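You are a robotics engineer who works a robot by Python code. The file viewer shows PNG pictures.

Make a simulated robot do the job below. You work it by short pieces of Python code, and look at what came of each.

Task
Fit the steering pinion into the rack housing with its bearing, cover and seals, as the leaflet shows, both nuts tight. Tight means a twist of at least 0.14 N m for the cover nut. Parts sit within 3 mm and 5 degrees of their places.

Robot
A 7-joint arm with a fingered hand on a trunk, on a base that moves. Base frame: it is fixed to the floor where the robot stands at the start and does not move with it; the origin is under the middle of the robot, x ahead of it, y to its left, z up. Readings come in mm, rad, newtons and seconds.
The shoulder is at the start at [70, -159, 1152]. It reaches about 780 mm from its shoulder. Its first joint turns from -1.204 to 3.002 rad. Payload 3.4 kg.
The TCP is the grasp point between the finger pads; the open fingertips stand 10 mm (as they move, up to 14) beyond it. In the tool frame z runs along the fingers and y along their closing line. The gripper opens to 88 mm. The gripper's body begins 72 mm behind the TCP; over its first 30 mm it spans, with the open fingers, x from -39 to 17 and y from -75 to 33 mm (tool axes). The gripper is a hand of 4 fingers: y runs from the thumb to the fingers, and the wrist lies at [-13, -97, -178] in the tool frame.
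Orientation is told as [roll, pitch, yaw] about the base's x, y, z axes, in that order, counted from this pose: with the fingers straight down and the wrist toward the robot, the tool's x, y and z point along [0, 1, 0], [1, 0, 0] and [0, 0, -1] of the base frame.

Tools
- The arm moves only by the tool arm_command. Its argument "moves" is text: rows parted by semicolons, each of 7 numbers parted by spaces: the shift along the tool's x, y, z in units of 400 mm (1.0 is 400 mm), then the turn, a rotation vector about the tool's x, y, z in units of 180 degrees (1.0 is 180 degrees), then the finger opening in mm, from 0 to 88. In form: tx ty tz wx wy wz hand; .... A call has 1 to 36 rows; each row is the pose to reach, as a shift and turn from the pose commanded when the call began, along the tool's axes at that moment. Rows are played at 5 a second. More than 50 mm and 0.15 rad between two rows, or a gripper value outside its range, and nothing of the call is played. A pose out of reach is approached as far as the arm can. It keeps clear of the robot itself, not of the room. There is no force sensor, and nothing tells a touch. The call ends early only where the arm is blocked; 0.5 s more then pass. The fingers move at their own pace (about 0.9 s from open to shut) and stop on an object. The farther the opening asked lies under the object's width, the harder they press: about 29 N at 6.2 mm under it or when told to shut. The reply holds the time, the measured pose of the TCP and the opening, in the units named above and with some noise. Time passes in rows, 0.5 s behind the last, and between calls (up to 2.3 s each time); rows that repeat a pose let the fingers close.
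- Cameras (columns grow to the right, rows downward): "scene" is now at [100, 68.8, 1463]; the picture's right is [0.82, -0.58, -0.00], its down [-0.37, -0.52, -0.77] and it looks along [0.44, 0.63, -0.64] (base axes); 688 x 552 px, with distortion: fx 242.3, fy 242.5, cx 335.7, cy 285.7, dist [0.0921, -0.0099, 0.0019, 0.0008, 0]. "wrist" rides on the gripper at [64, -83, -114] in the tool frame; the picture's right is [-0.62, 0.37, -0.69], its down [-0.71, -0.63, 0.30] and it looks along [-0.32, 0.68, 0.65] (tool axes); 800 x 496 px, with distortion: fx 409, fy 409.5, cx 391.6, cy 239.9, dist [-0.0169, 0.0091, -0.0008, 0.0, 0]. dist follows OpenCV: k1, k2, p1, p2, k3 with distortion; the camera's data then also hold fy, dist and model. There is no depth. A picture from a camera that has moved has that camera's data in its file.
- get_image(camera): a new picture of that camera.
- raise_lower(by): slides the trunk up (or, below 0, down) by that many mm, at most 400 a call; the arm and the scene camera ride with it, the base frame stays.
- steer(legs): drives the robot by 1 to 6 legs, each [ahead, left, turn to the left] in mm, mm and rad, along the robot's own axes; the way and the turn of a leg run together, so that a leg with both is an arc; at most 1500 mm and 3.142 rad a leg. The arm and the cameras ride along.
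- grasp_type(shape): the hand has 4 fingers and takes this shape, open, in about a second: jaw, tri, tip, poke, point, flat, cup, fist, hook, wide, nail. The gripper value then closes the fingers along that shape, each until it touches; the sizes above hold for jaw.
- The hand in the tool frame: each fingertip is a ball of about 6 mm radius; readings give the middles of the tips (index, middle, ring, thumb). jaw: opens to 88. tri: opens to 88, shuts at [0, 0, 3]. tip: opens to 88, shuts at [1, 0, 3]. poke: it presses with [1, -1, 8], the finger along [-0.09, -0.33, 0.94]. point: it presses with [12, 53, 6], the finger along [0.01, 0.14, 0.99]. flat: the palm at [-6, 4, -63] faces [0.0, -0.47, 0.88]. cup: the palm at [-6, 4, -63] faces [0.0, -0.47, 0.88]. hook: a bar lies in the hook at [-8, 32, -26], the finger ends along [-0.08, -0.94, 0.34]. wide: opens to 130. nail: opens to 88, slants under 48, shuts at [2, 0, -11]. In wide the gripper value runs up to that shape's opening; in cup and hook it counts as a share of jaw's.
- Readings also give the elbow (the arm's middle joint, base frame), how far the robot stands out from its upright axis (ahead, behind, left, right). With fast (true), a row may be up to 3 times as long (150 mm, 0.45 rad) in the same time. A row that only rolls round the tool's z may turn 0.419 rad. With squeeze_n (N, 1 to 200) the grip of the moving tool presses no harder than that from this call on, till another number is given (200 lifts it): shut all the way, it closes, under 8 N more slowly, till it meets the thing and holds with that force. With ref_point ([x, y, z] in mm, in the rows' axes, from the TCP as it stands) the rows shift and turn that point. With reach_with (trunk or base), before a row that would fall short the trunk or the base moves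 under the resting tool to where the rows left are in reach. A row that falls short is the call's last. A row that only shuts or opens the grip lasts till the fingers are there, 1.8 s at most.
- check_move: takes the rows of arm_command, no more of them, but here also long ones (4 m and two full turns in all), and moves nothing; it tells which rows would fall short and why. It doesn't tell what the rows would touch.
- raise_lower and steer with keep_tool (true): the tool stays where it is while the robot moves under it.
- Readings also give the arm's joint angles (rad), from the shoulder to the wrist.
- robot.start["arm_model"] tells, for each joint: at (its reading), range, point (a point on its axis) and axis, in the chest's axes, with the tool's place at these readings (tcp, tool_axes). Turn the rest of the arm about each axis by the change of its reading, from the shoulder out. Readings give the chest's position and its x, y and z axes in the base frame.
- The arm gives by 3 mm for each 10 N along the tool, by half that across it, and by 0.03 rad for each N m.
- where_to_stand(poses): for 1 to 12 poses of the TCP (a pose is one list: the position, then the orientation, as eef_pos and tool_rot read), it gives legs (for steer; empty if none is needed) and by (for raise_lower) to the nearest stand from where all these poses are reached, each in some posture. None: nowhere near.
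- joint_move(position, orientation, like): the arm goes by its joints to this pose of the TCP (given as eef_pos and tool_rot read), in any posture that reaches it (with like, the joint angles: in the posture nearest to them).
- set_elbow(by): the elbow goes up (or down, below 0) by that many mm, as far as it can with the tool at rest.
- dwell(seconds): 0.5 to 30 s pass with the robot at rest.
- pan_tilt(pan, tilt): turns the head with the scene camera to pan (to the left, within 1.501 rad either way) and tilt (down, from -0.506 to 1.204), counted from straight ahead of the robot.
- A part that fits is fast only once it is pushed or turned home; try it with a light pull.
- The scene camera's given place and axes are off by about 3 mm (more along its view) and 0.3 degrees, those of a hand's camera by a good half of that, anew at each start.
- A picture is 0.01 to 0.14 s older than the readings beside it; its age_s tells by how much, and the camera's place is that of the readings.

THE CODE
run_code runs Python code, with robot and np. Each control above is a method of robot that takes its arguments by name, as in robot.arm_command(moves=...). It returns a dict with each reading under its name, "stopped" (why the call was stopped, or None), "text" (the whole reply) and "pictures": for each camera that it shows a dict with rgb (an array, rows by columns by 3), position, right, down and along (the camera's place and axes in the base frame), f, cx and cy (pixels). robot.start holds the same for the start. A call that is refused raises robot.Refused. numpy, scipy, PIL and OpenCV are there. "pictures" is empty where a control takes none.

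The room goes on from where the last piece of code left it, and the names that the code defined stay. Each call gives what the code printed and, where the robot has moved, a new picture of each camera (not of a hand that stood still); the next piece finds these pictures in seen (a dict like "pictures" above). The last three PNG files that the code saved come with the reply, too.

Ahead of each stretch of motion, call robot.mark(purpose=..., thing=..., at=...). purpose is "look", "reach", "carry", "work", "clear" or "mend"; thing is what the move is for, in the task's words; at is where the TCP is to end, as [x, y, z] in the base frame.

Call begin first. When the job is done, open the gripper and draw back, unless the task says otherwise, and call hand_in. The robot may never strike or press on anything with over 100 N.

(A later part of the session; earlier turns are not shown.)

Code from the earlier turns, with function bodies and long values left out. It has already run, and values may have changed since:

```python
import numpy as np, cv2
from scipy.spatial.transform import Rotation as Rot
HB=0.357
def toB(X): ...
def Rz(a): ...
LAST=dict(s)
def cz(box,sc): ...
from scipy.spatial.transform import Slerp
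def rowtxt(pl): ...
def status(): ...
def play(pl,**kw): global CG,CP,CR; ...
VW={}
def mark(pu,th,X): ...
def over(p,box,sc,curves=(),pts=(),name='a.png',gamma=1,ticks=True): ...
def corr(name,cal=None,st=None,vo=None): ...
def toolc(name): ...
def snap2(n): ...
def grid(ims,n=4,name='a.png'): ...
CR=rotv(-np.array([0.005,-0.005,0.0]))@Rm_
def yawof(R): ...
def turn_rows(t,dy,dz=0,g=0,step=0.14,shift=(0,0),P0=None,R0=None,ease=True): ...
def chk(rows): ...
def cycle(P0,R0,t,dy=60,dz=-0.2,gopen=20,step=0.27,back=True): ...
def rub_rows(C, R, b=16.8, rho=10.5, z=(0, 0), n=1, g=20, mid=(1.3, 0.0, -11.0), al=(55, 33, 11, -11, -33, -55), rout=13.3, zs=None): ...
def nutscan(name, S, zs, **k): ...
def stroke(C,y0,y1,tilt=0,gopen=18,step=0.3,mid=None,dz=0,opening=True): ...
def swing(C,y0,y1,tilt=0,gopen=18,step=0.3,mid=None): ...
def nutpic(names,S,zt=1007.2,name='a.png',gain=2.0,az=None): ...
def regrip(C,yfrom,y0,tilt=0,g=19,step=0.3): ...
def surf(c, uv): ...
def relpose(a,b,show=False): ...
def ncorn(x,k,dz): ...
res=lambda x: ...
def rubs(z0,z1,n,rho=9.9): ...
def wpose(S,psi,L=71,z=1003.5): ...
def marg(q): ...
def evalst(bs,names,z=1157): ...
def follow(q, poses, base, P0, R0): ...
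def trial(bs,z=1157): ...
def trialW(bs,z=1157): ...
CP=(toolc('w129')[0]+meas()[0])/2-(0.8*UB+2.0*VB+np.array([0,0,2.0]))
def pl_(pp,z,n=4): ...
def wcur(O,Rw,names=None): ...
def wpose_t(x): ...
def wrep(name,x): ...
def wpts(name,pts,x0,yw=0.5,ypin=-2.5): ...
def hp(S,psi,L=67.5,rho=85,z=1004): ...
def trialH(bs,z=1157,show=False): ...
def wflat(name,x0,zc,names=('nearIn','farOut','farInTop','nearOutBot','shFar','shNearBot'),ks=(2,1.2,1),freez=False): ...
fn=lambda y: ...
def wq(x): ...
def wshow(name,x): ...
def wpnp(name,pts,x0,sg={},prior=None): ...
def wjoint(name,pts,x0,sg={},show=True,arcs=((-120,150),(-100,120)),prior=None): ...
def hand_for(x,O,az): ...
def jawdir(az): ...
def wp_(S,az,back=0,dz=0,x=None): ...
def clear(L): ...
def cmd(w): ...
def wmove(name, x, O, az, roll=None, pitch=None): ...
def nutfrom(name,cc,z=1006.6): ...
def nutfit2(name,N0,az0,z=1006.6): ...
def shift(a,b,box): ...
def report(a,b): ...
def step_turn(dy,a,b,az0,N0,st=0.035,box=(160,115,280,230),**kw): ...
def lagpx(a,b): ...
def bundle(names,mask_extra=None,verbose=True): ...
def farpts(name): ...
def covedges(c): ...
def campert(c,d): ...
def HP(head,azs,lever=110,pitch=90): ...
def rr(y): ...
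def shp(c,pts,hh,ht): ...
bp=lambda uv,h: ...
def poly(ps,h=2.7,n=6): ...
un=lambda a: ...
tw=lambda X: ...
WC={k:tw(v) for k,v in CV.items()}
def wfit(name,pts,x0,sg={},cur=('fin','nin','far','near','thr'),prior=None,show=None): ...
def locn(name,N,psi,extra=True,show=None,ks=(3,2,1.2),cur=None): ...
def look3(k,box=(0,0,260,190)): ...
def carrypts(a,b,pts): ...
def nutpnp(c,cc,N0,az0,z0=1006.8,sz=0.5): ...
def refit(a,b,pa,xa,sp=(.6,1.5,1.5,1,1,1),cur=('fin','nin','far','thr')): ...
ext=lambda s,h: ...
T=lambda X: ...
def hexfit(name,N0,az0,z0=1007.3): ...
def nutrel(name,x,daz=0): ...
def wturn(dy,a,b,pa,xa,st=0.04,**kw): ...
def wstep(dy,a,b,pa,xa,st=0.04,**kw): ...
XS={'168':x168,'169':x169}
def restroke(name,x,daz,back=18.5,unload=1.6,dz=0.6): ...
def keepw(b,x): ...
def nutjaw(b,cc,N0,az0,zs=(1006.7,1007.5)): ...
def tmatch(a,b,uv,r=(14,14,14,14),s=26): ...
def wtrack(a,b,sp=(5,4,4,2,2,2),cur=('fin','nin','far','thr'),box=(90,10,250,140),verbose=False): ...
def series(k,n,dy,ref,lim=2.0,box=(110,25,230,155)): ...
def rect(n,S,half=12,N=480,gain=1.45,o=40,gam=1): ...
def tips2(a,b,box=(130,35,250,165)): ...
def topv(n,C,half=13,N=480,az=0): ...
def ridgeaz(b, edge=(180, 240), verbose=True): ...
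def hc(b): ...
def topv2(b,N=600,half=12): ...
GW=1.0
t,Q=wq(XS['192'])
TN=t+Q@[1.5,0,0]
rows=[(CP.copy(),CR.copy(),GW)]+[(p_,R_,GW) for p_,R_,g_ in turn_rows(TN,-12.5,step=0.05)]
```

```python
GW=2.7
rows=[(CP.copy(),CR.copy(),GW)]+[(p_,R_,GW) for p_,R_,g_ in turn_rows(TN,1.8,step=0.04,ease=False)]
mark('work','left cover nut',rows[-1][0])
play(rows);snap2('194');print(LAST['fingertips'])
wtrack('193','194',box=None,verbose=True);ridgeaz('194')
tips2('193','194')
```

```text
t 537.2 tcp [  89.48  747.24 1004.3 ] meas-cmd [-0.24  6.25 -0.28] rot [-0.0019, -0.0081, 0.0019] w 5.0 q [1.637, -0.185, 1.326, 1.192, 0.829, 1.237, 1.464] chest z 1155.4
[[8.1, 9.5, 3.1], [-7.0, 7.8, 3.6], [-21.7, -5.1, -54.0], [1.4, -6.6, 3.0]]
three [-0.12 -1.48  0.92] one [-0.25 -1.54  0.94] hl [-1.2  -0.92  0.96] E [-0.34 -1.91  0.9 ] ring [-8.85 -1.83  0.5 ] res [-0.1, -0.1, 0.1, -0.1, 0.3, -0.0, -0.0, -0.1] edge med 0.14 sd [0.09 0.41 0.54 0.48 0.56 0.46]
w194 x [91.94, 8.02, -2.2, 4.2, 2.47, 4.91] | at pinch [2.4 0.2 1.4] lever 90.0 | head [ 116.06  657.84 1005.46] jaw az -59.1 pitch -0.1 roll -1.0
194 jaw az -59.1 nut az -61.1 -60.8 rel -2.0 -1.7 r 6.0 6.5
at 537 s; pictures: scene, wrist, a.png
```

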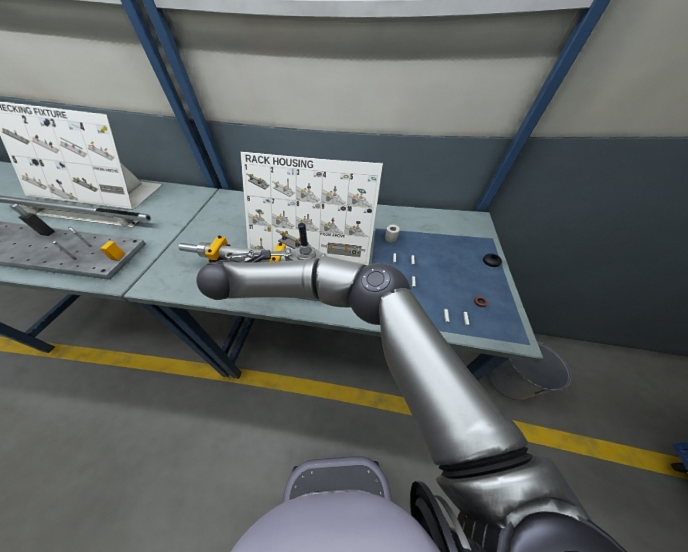

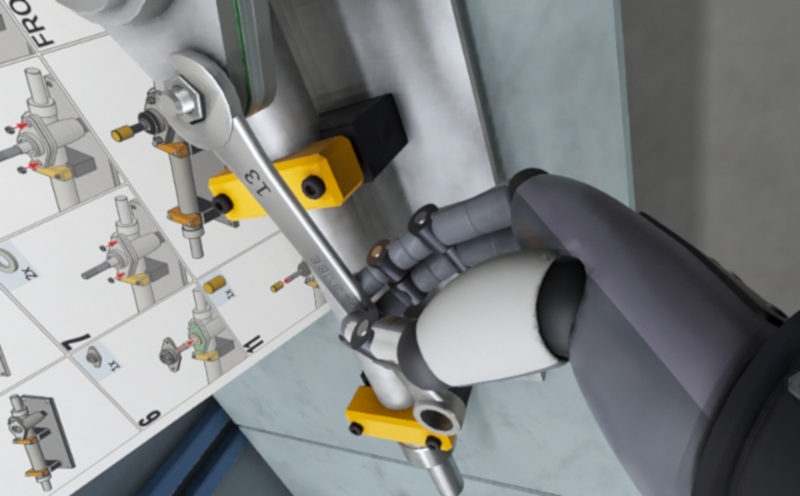

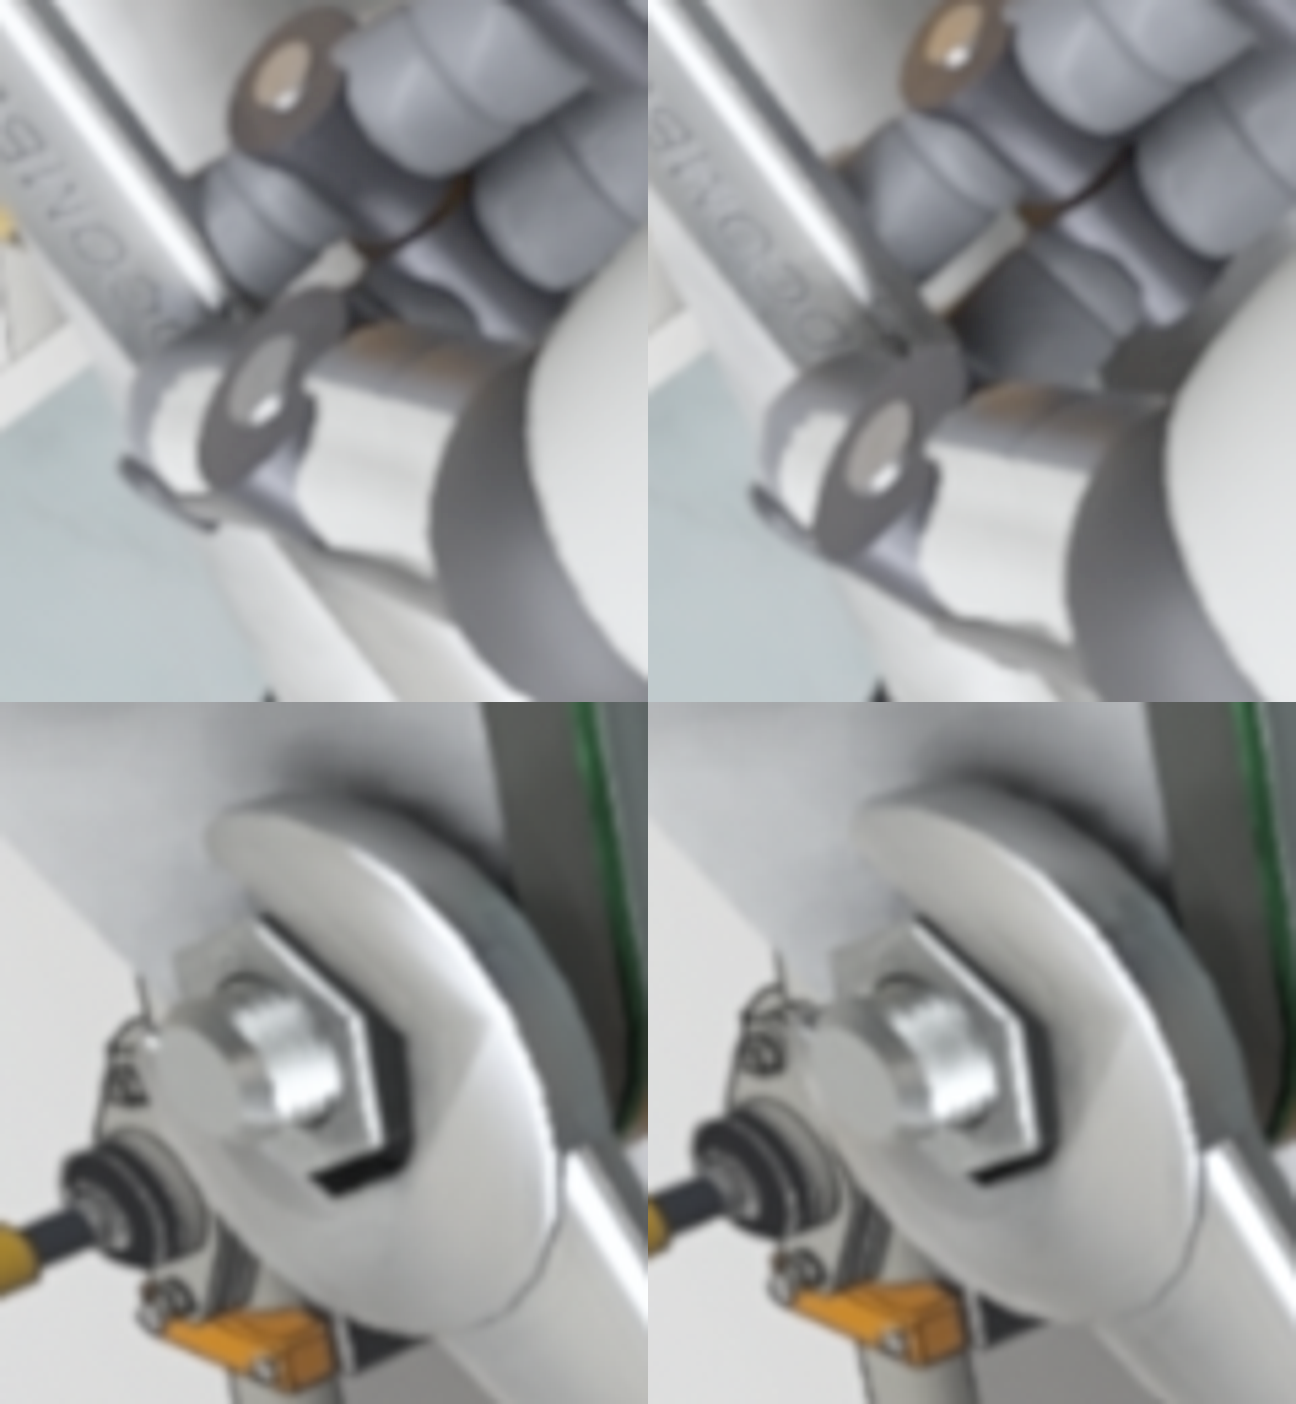

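```python
mark('work','left cover nut',CP+[0,0,2.5])
play([(CP.copy(),CR.copy(),GW)]*2+[(CP+[0,0,2.5]-2*jawdir(-60.5),CR.copy(),GW)]*2);snap2('195');print(LAST['fingertips'])
wtrack('194','195',box=None,verbose=True);ridgeaz('195')
tips2('194','195')
```

```text
t 538.3 tcp [  89.04  749.22 1006.8 ] meas-cmd [ 0.3   6.49 -0.28] rot [-0.002, -0.0069, 0.0029] w 4.4 q [1.641, -0.188, 1.332, 1.19, 0.833, 1.239, 1.461] chest z 1155.4
[[7.4, 8.4, 2.6], [-6.1, 6.7, 4.0], [-20.6, -5.2, -47.1], [0.0, -8.5, 1.8]]
three [ 2.31 -1.22  0.96] one [ 1.96 -0.99  1.  ] hl [ 3.79 -1.76  0.92] E [0.24 0.58 0.88] ring [-0.91  6.98  0.64] res [0.1, 0.0, 0.0, 0.0, -0.2, 0.1, 0.1, 0.1] edge med 0.23 sd [0.09 0.4  0.52 0.38 0.53 0.42]
w195 x [91.55, 9.76, -2.55, 3.13, 2.2, 7.0] | at pinch [ 2.4 -1.3  0.6] lever 89.9 | head [ 115.14  659.77 1005.18] jaw az -58.7 pitch -2.3 roll 0.2
195 jaw az -58.7 nut az -62.4 -67.6 rel -3.7 -8.9 r 4.0 6.4
at 538 s; pictures: scene, wrist, a.png
```

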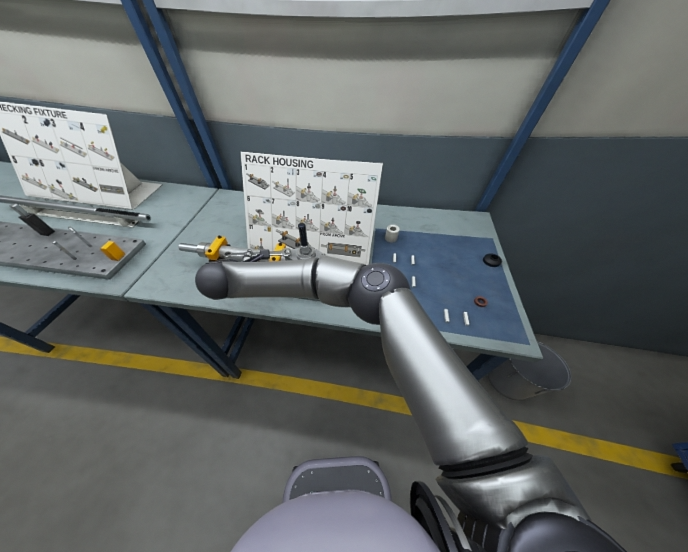

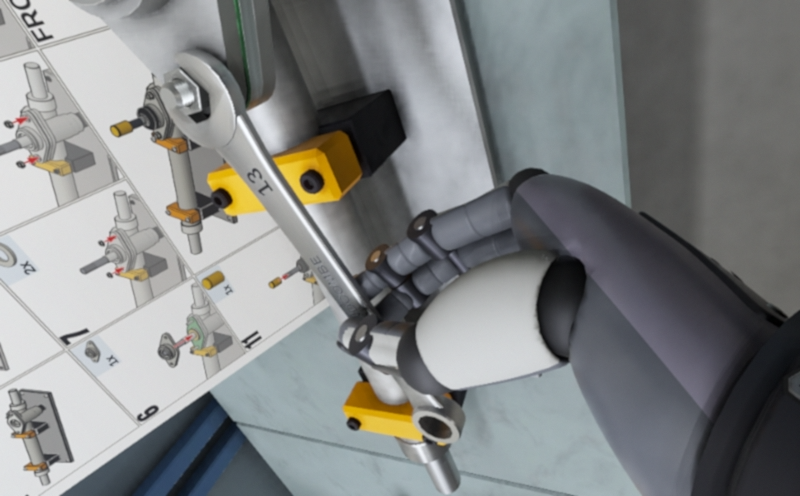

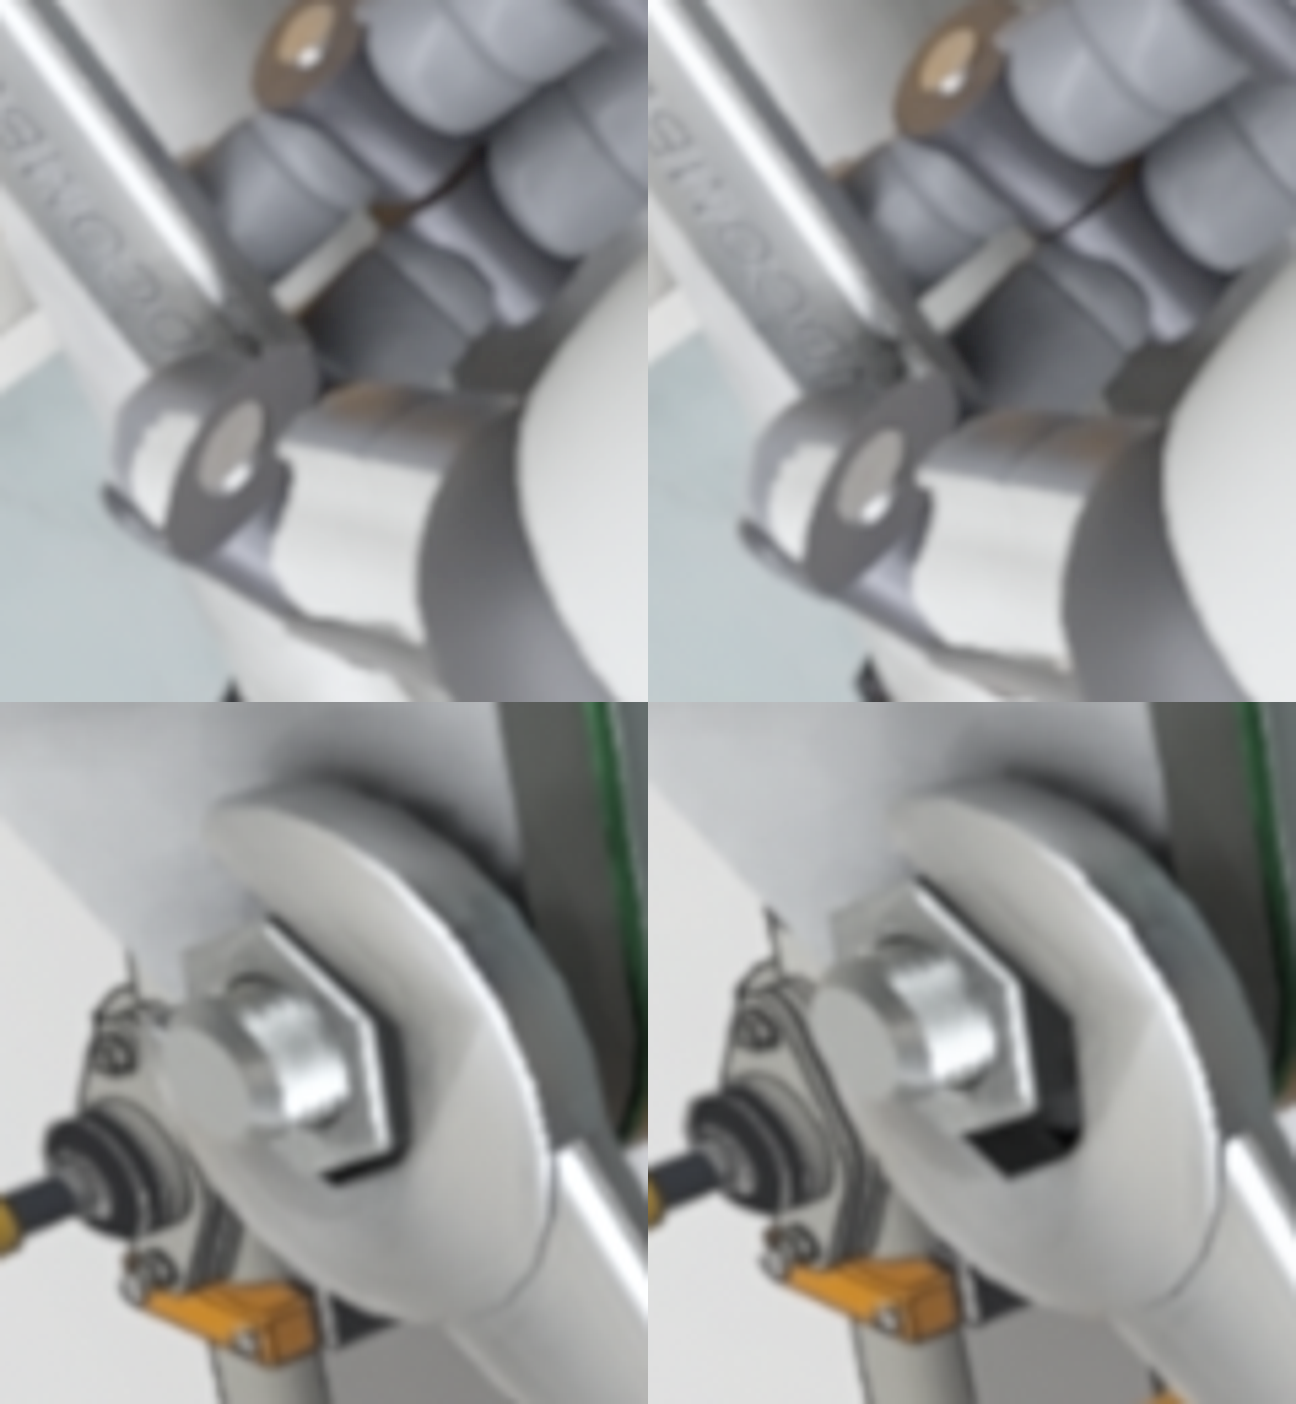

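```python
mark('work','wrench',CP)
GW=0
play([(CP.copy(),CR.copy(),GW)],squeeze_n=7);snap2('196');print(LAST['fingertips'])
wtrack('195','196',box=None,verbose=True)
tips2('195','196')
```

```text
t 539.2 tcp [  89.08  749.32 1006.8 ] meas-cmd [ 0.34  6.58 -0.28] rot [-0.002, -0.0069, 0.0039] w 0.1 q [1.641, -0.188, 1.332, 1.19, 0.833, 1.239, 1.461] chest z 1155.4
[[8.4, 5.8, 4.0], [-5.8, 6.3, 3.1], [-21.3, -6.2, -47.6], [0.8, -6.3, 2.1]]
three [-0.81 -0.39  0.96] one [-0.95 -0.28  0.98] hl [-0.21 -0.35  0.97] E [-1.34 -0.04  0.96] ring [-2.21  0.46  0.87] res [-0.1, 0.0, -0.0, -0.0, -0.0, -0.0, -0.0, -0.0, -0.0, 0.2] edge med 0.24 sd [0.08 0.38 0.5  0.39 0.26 0.22]
w196 x [91.78, 10.09, -2.16, 3.74, 2.36, 7.34] | at pinch [ 2.4 -1.5  1.2] lever 90.2 | head [ 115.59  659.69 1004.86] jaw az -58.8 pitch -2.7 roll -0.4
at 539 s; pictures: scene, wrist, a.png
```

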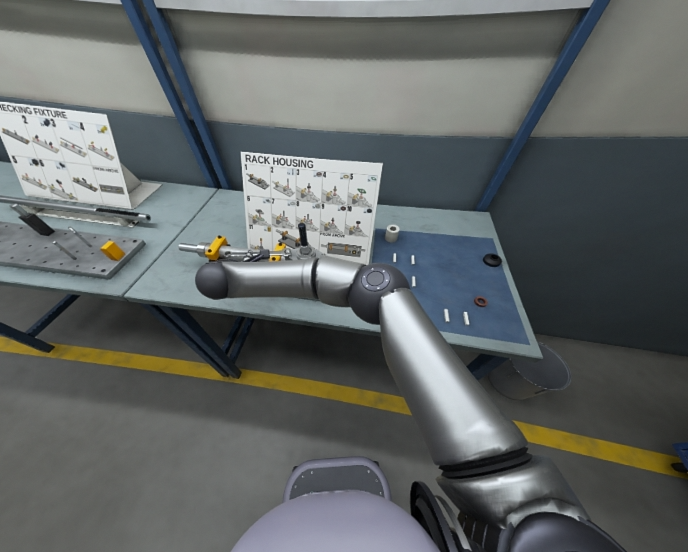

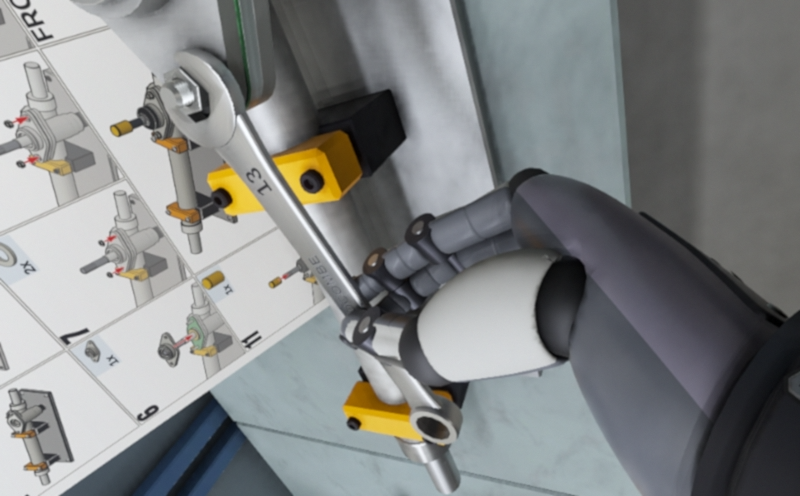

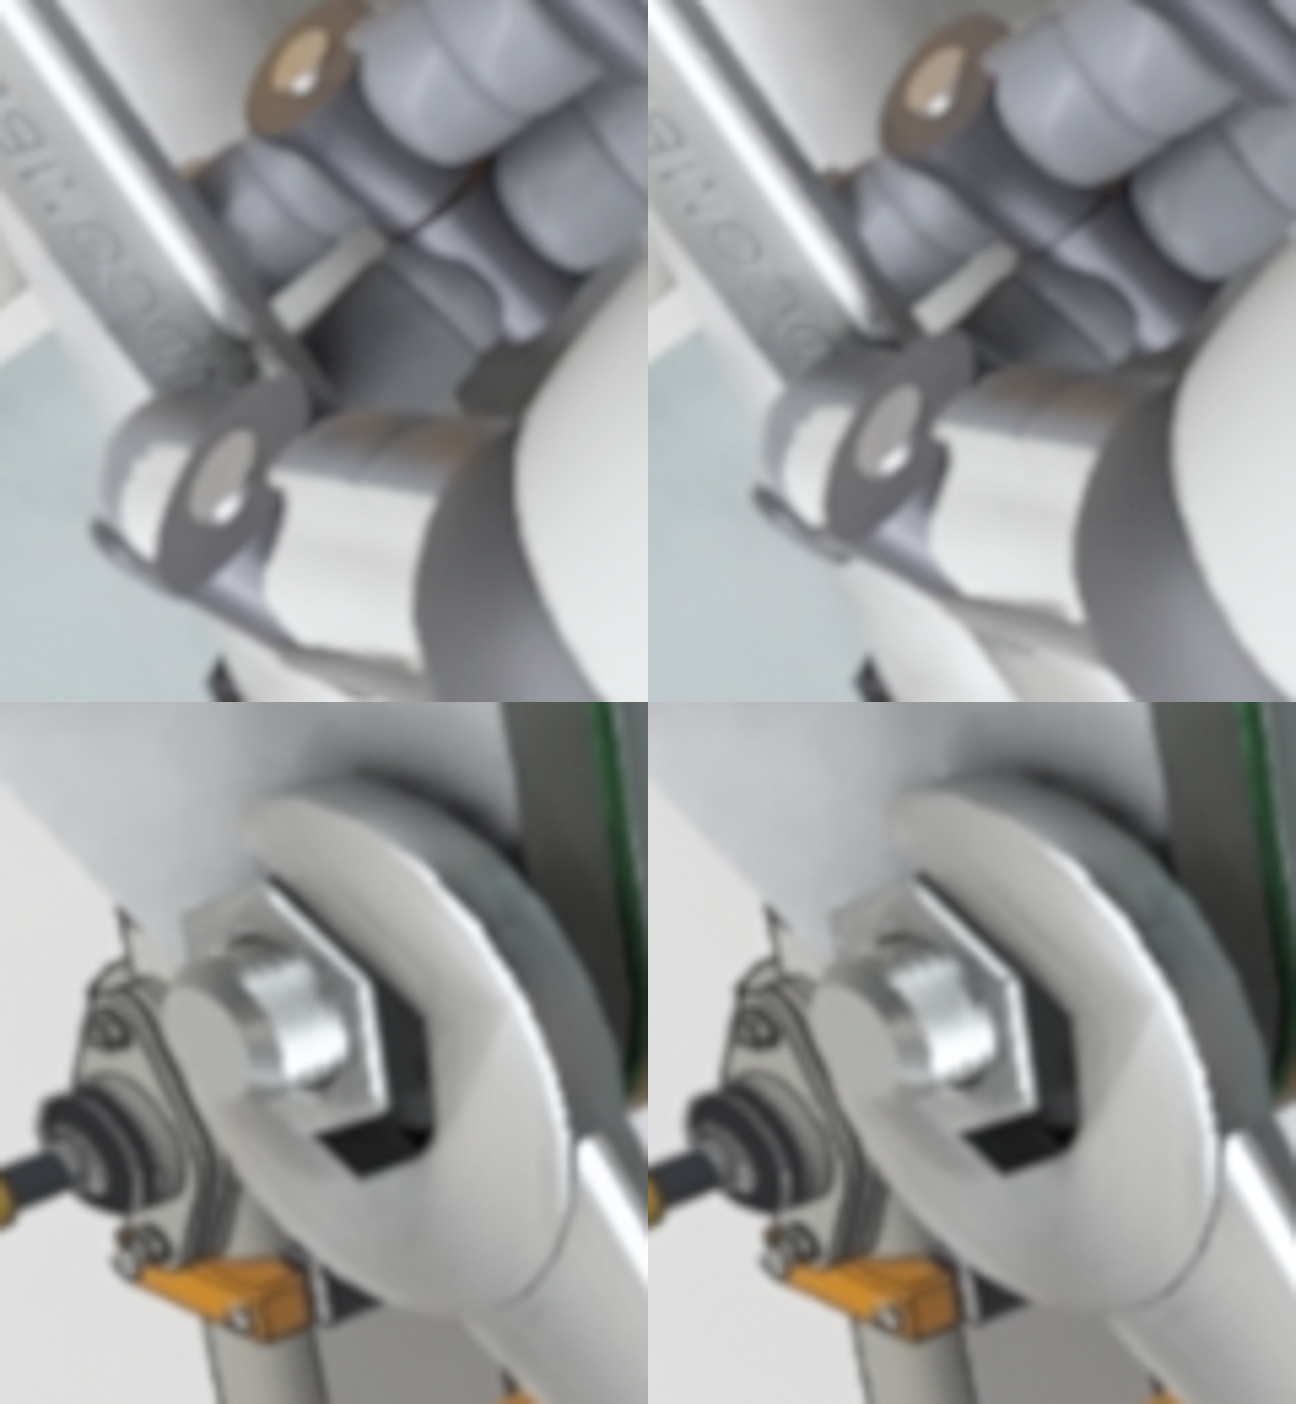

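```python
def restroke(b,ahead,az1,back=17.5,dz=1.0,g=0):
    # ahead: nut axis ahead of the jaw centre; az1: model jaw azimuth wanted
    name='w'+b;x=XS[b];P,R=toolc(name);t,Q=wq(x);Rw=Rz(-HB)@R@Q;az=np.degrees(np.arctan2(Rw[1,0],Rw[0,0]));H=P+R@t;C=H+ahead*jawdir(az-1)
    rows=[];S=np.linspace(ahead,back,5)[1:] if ahead<6 else [back]
    for s in S:
        w=wmove(name,x,C-s*jawdir(az-1)+[0,0,dz*min(1,s/back)],az);rows.append((w[0],w[1],g))
    N=int(abs(az1-az)/7.2)+2;v=np.minimum(1,np.minimum((np.arange(N)+1)/2,(N-np.arange(N))/2))
    for s in np.cumsum(v)/v.sum():
        a=az+(az1-az)*s;O=C-back*jawdir(a-1)+[0,0,dz];w0=wmove(name,x,O,a);w1=wmove(name,x,O,a,roll=0)
        rows.append((w0[0]+(w1[0]-w0[0])*s,Slerp([0,1],Rot.from_matrix([w0[1],w1[1]]))(min(s,1)).as_matrix(),g))
    return rows
rows=restroke('196',2.6,0.8)
print(robot.check_move(moves=rowtxt(rows))['text'],len(rows))
mark('work','left cover nut',rows[-1][0])
play(rows);snap2('197');print(LAST['fingertips'])
wtrack('181','197',verbose=True,sp=(5,5,5,3,3,3),box=(85,20,245,150))
```

```text
every row is in reach
fingertips at the last pose, as now bent (base frame): [[295.0, 710.0, 998.0], [281.0, 707.0, 996.0], [273.0, 655.0, 1010.0], [286.0, 708.0, 1009.0]] 14
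t 542.5 tcp [  14.95  680.48 1003.1 ] meas-cmd [ 0.8   4.21 -0.89] rot [0.0045, -0.0076, 0.0018] w 0.1 q [1.847, 0.447, 1.107, 1.855, 1.145, 0.394, 0.559] chest z 1157.3
[[6.6, 5.9, 3.7], [-6.8, 4.7, 3.2], [-20.9, -3.9, -55.4], [-0.4, -6.1, 3.0]]
three [5.63 0.73 0.85] one [4.61 0.77 0.82] hl [10.6   1.67  0.88] E [-1.09  1.97  0.93] ring [-16.73  -0.03   0.91] res [-0.4, -0.1, -0.4, 0.1, -0.0, 0.0, -0.1, -0.1, 0.4, 0.2] edge med 0.29 sd [0.1  0.45 0.57 0.44 0.29 0.24]
w197 x [91.69, 9.68, -4.65, 3.92, 5.62, 5.9] | at pinch [2.4 0.1 3.8] lever 90.2 | head [ 103.3   657.61 1005.49] jaw az -2.7 pitch 1.7 roll -0.5
at 543 s; pictures: scene, wrist, a.png
```

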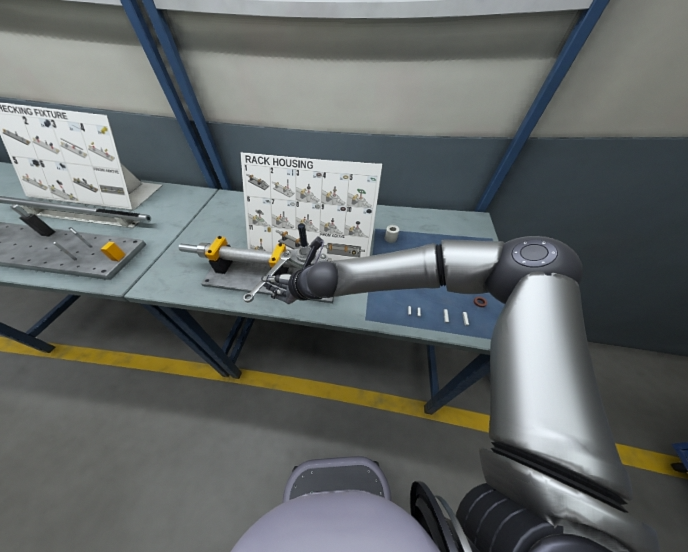

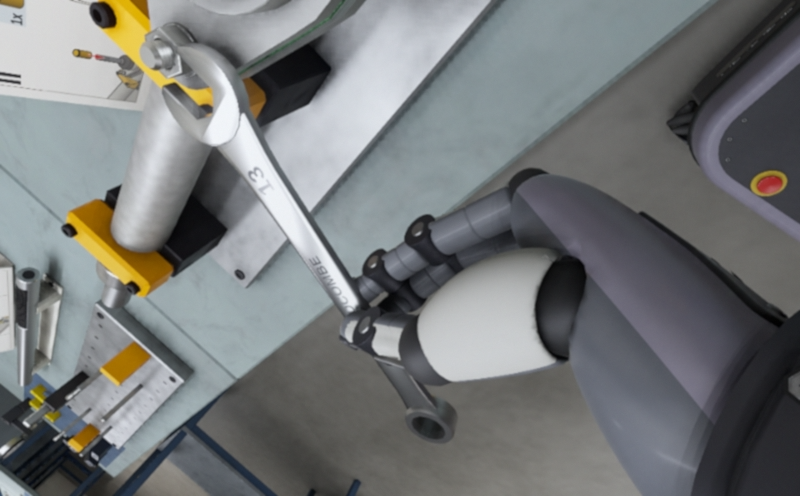

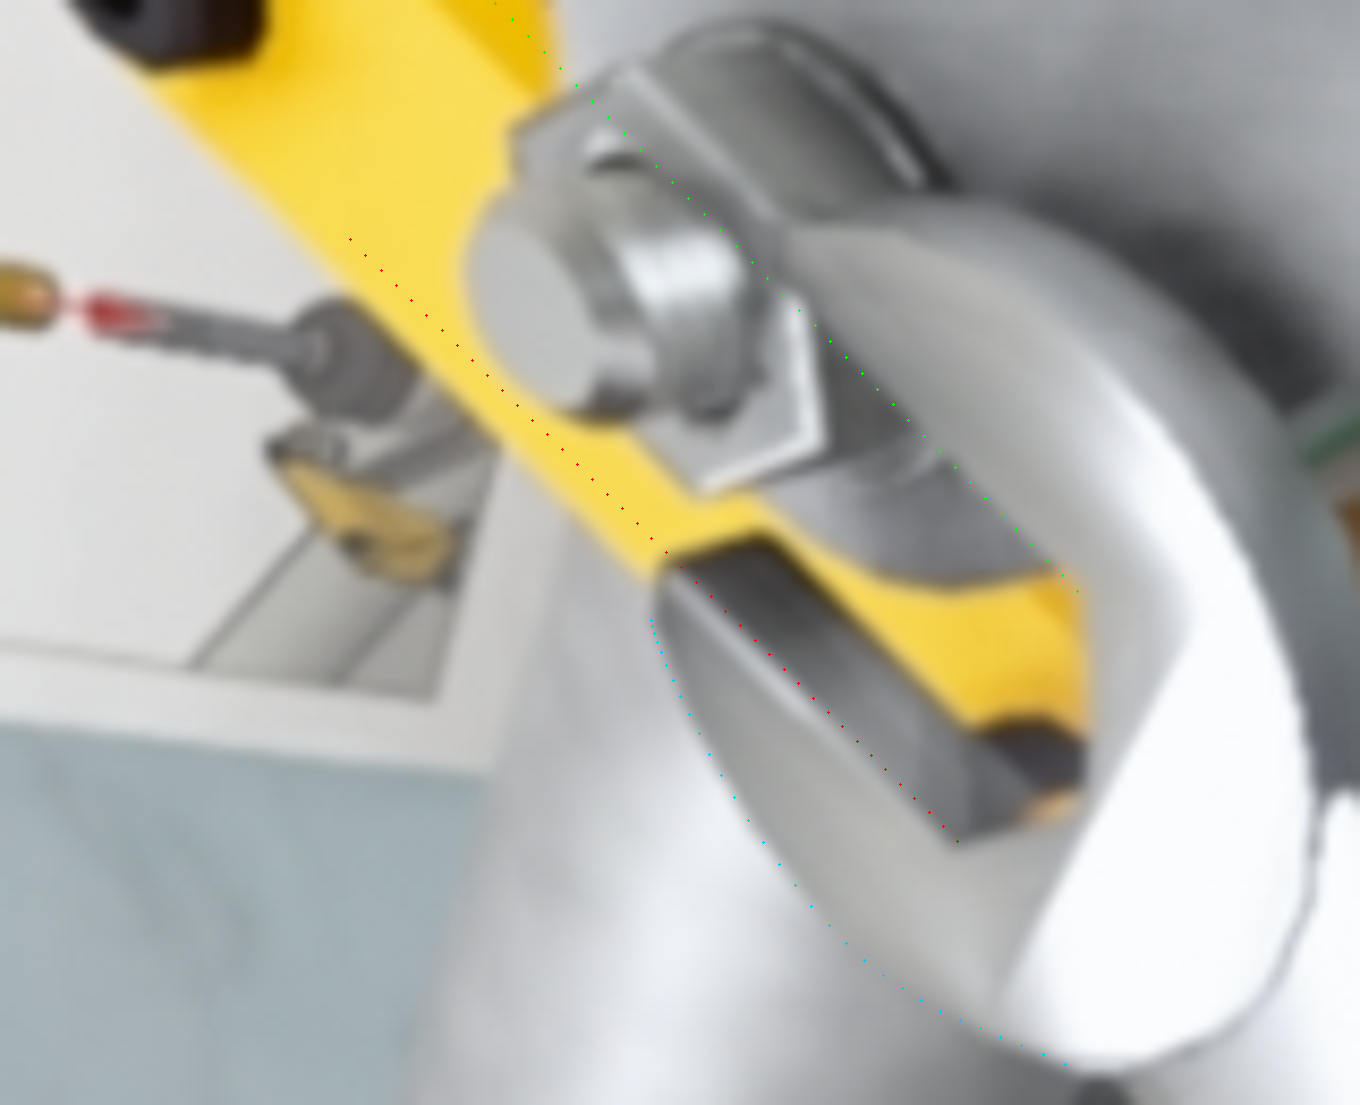

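```python
import inspect,time
status()
```

```text
t 542.5 tcp [  14.95  680.48 1003.1 ] meas-cmd [ 0.8   4.21 -0.89] rot [0.0045, -0.0076, 0.0018] w 0.1 q [1.847, 0.447, 1.107, 1.855, 1.145, 0.394, 0.559] chest z 1157.3
at 543 s; pictures: none, as the robot has not moved
```

```python
f=cz((85,20,245,150),8.5)
cc={120:f(700,492),180:f(826,445),300:f(632,65),0:f(510,132)}
wshow('w197',XS['197'])
out=nutjaw('197',cc,(119,657),-1,zs=(1006.3,1007))
over(corr('w197'),(85,20,245,150),8.5)
```

```text
w197 x [91.69, 9.68, -4.65, 3.92, 5.62, 5.9] | at pinch [2.4 0.1 3.8] lever 90.2 | head [ 103.3   657.61 1005.49] jaw az -2.7 pitch 1.7 roll -0.5
nut [ 118.03  656.28 1006.3    -1.31    7.31] res [ 0.1  0.6 -0.5 -0.1  0.1 -0.2  0.2 -0.2 -0.  -0.4]
   nut in jaw frame [14.8  -0.65  0.36]
nut [ 117.47  655.61 1007.     -1.31    7.27] res [ 0.1  0.7 -0.4 -0.1  0.1 -0.3  0.2 -0.3 -0.  -0.5]
   nut in jaw frame [14.29 -1.34  1.08]
at 543 s; pictures: a.png
```

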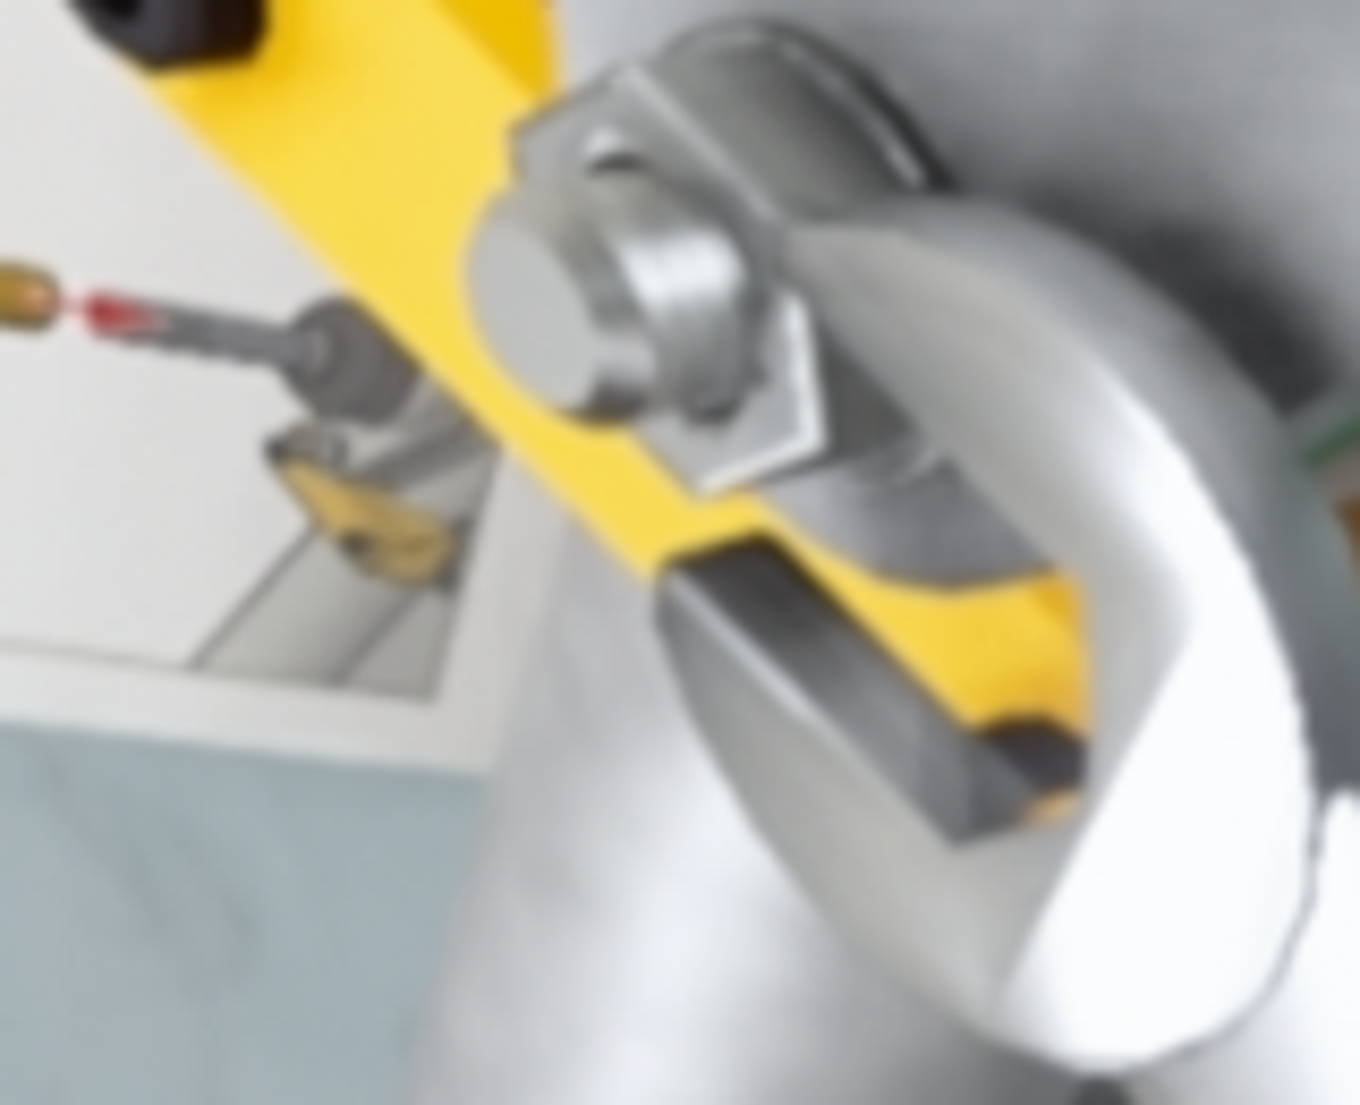

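```python
for k in range(176,198):
    if str(k) in XS and 'w'+str(k) in VW:
        wshow('w'+str(k),XS[str(k)]);print('      cmd',toB(VW['w'+str(k)]['CP']))
ks=[k for k in ('180','181','182','188','189','190','191','192','193') if 'w'+k in VW]
grid([over(corr('w'+k_),(85,20,245,150),2.8,name=None) for k_ in ks],3)
```

```text
w176 x [104.0, 4.26, -1.99, 3.25, 1.87, 2.54] | at pinch [ 2.4 -0.3  1.2] lever 101.8 | head [ 117.98  657.62 1003.77] jaw az -52.4 pitch 1.8 roll -0.1
      cmd [  75.98  745.42 1000.25]
w177 x [104.11, 4.59, -1.04, 3.0, 1.46, 2.57] | at pinch [ 2.4 -0.   1.4] lever 101.8 | head [ 117.94  657.58 1003.66] jaw az -59.2 pitch 1.8 roll 0.0
      cmd [  87.96  749.86 1000.25]
w178 x [104.65, 6.98, 3.19, 3.21, -1.74, 4.85] | at pinch [ 2.4 -1.6 -0.2] lever 102.7 | head [ 100.89  658.17 1002.43] jaw az 6.2 pitch -0.0 roll 0.1
      cmd [  -3.12  669.06 1000.85]
w179 x [98.46, 7.24, -0.39, 4.67, 0.13, 4.61] | at pinch [ 2.4 -0.5 -0.5] lever 96.4 | head [ 103.42  655.43 1002.69] jaw az 1.8 pitch 0.1 roll -1.2
      cmd [   8.8   672.86 1002.38]
w180 x [97.6, 9.58, -1.0, 2.77, 0.51, 5.87] | at pinch [ 2.4 -0.2 -0.4] lever 95.7 | head [ 107.8   656.2  1003.29] jaw az 2.6 pitch -1.1 roll 0.6
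      cmd [  13.4   671.19 1004.58]
w181 x [92.95, 7.36, -3.53, 2.58, 1.71, 5.18] | at pinch [ 2.4 -0.9 -1. ] lever 91.0 | head [ 116.02  654.56 1004.71] jaw az 1.4 pitch -0.4 roll 0.7
      cmd [  23.75  671.63 1004.58]
w182 x [92.9, 7.87, -3.09, 4.48, 1.44, 5.44] | at pinch [ 2.4 -0.8 -1.1] lever 90.9 | head [ 115.11  656.   1005.22] jaw az -6.1 pitch -0.8 roll -1.1
      cmd [  27.83  684.39 1004.58]
w183 x [92.97, 8.7, -2.49, 4.42, 0.99, 6.02] | at pinch [ 2.4 -0.9 -1.3] lever 91.1 | head [ 116.38  656.51 1004.93] jaw az -13.9 pitch -1.1 roll -1.0
      cmd [  33.64  696.46 1004.58]
w184 x [93.02, 8.42, -2.7, 4.61, 1.04, 5.93] | at pinch [ 2.4 -1.  -1.4] lever 91.1 | head [ 116.08  656.45 1004.52] jaw az -21.7 pitch -1.3 roll -1.2
      cmd [  41.08  707.6  1004.58]
w185 x [93.21, 7.52, -1.99, 5.45, 0.51, 5.46] | at pinch [ 2.4 -1.2 -1.6] lever 91.2 | head [ 117.41  657.73 1003.68] jaw az -30.3 pitch -0.8 roll -2.1
      cmd [  51.2   718.76 1004.58]
w186 x [93.33, 8.47, -1.53, 5.66, 0.37, 6.1] | at pinch [ 2.4 -1.3 -1.4] lever 91.5 | head [ 117.86  657.23 1004.53] jaw az -39.2 pitch -1.4 roll -2.3
      cmd [  62.94  728.19 1004.58]
w187 x [93.09, 7.03, -2.43, 5.6, 0.89, 5.21] | at pinch [ 2.4 -1.3 -1.4] lever 91.1 | head [ 117.05  658.45 1004.46] jaw az -48.9 pitch -0.6 roll -2.2
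      cmd [  76.02  735.68 1004.58]
w188 x [91.7, 6.86, -2.79, 5.51, 1.21, 5.73] | at pinch [ 2.4 -2.2 -1.3] lever 89.8 | head [ 116.92  658.96 1004.25] jaw az -58.0 pitch -1.4 roll -2.1
      cmd [  90.11  741.03 1004.58]
w189 x [90.56, 7.61, -3.2, 3.43, 1.05, 5.15] | at pinch [ 2.4 -0.4 -1.8] lever 88.5 | head [ 117.03  657.69 1004.39] jaw az -55.7 pitch -0.7 roll -0.4
      cmd [  86.72  739.96 1004.58]
w190 x [90.15, 6.92, -3.43, 2.85, 1.38, 6.13] | at pinch [ 2.4 -2.6 -1.5] lever 88.3 | head [ 115.41  658.46 1003.12] jaw az -52.8 pitch -1.8 roll 0.3
      cmd [  81.57  738.06 1004.58]
w191 x [90.33, 7.3, -2.87, 3.04, 1.21, 5.72] | at pinch [ 2.4 -1.6 -1.2] lever 88.4 | head [ 116.07  658.8  1004.04] jaw az -49.9 pitch -1.5 roll 0.2
      cmd [  77.59  736.36 1004.58]
w192 x [90.98, 8.05, -2.8, 3.45, 1.75, 3.65] | at pinch [ 2.4  2.3 -0.3] lever 88.8 | head [ 116.11  657.78 1005.43] jaw az -47.8 pitch 1.1 roll -0.4
      cmd [  73.69  734.48 1004.58]
w193 x [91.45, 7.94, -1.84, 5.64, 1.67, 5.82] | at pinch [ 2.4 -1.3  0.3] lever 89.6 | head [ 116.36  658.34 1003.68] jaw az -59.9 pitch -1.1 roll -2.4
      cmd [  92.53  741.79 1004.58]
w194 x [91.94, 8.02, -2.2, 4.2, 2.47, 4.91] | at pinch [2.4 0.2 1.4] lever 90.0 | head [ 116.06  657.85 1005.46] jaw az -59.1 pitch -0.1 roll -1.0
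      cmd [  89.72  741.   1004.58]
w195 x [91.55, 9.76, -2.55, 3.13, 2.2, 7.0] | at pinch [ 2.4 -1.3  0.6] lever 89.9 | head [ 115.14  659.77 1005.18] jaw az -58.7 pitch -2.3 roll 0.2
      cmd [  88.74  742.74 1007.08]
w196 x [91.78, 10.09, -2.16, 3.74, 2.36, 7.34] | at pinch [ 2.4 -1.5  1.2] lever 90.2 | head [ 115.59  659.68 1004.86] jaw az -58.8 pitch -2.7 roll -0.4
      cmd [  88.74  742.74 1007.08]
w197 x [91.69, 9.68, -4.65, 3.92, 5.62, 5.9] | at pinch [2.4 0.1 3.8] lever 90.2 | head [ 103.3   657.61 1005.49] jaw az -2.7 pitch 1.7 roll -0.5
      cmd [  14.15  676.27 1003.99]
at 543 s; pictures: a.png
```

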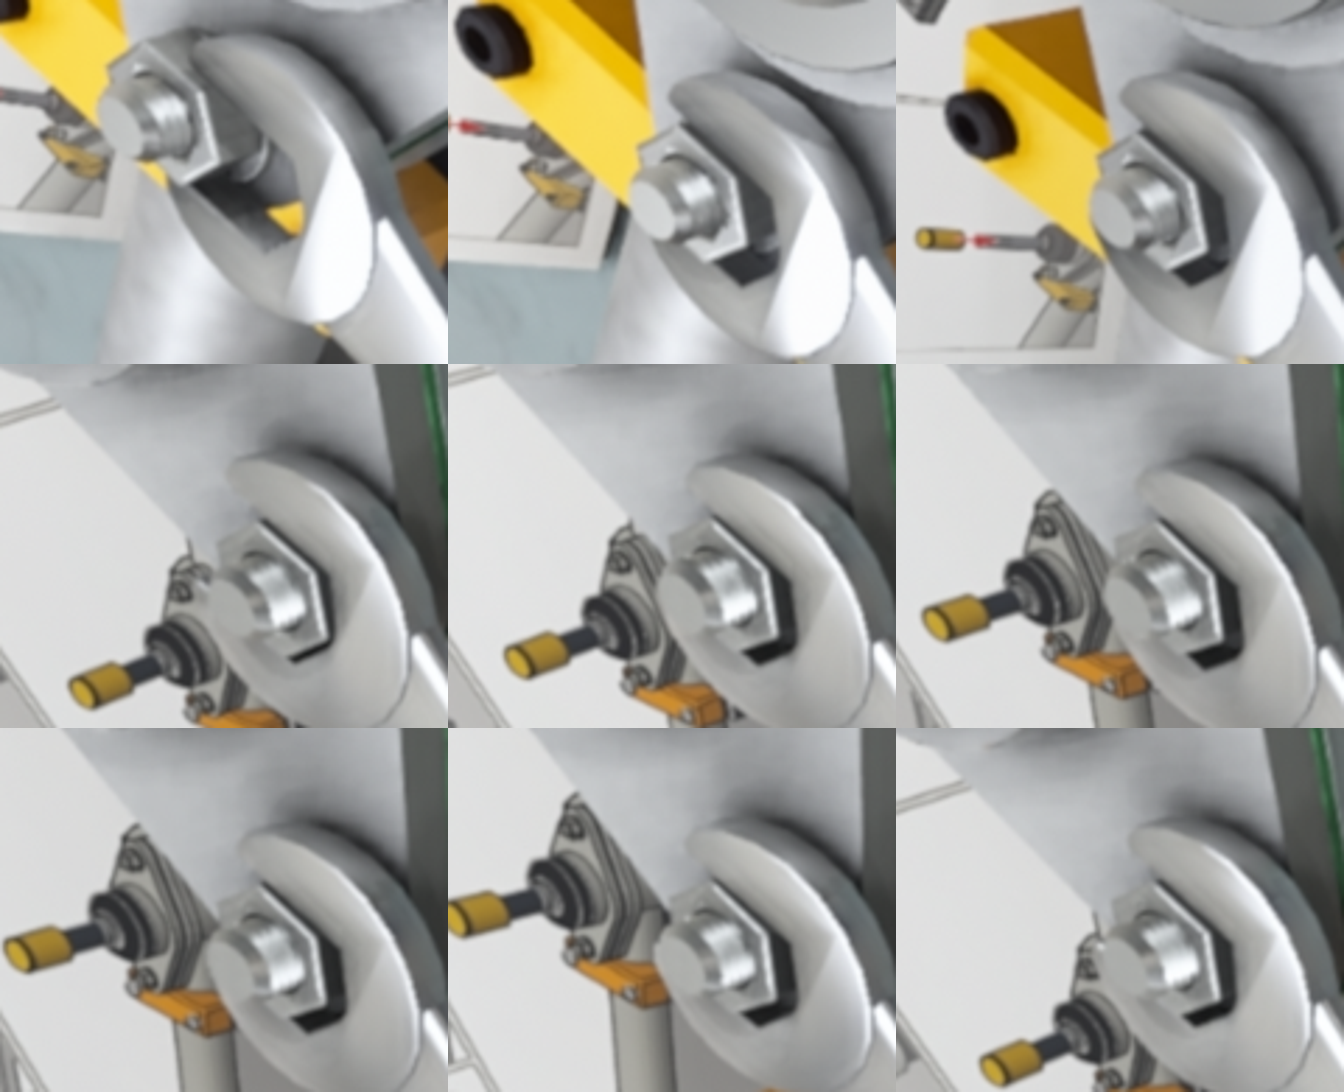

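```python
b='197';x=XS[b];c=corr('w'+b);P,R=toolc('w'+b);t,Q=wq(x);T=lambda X:P+(np.atleast_2d(X)@Q.T+t)@R.T
over(c,(85,20,245,150),8.5,[T(np.array([[a_,s*6.6,2.7] for a_ in np.arange(-4,25,0.7)])) for s in (1,-1)]+[T(WC['far'])])
out=nutjaw('197',cc,(119,657),-1,zs=(1005.5,))
```

```text
nut [ 118.67  657.04 1005.5    -1.31    7.36] res [ 0.1  0.6 -0.5 -0.2  0.1 -0.2  0.3 -0.2 -0.  -0.2]
   nut in jaw frame [15.38  0.15 -0.46]
at 543 s; pictures: a.png
```

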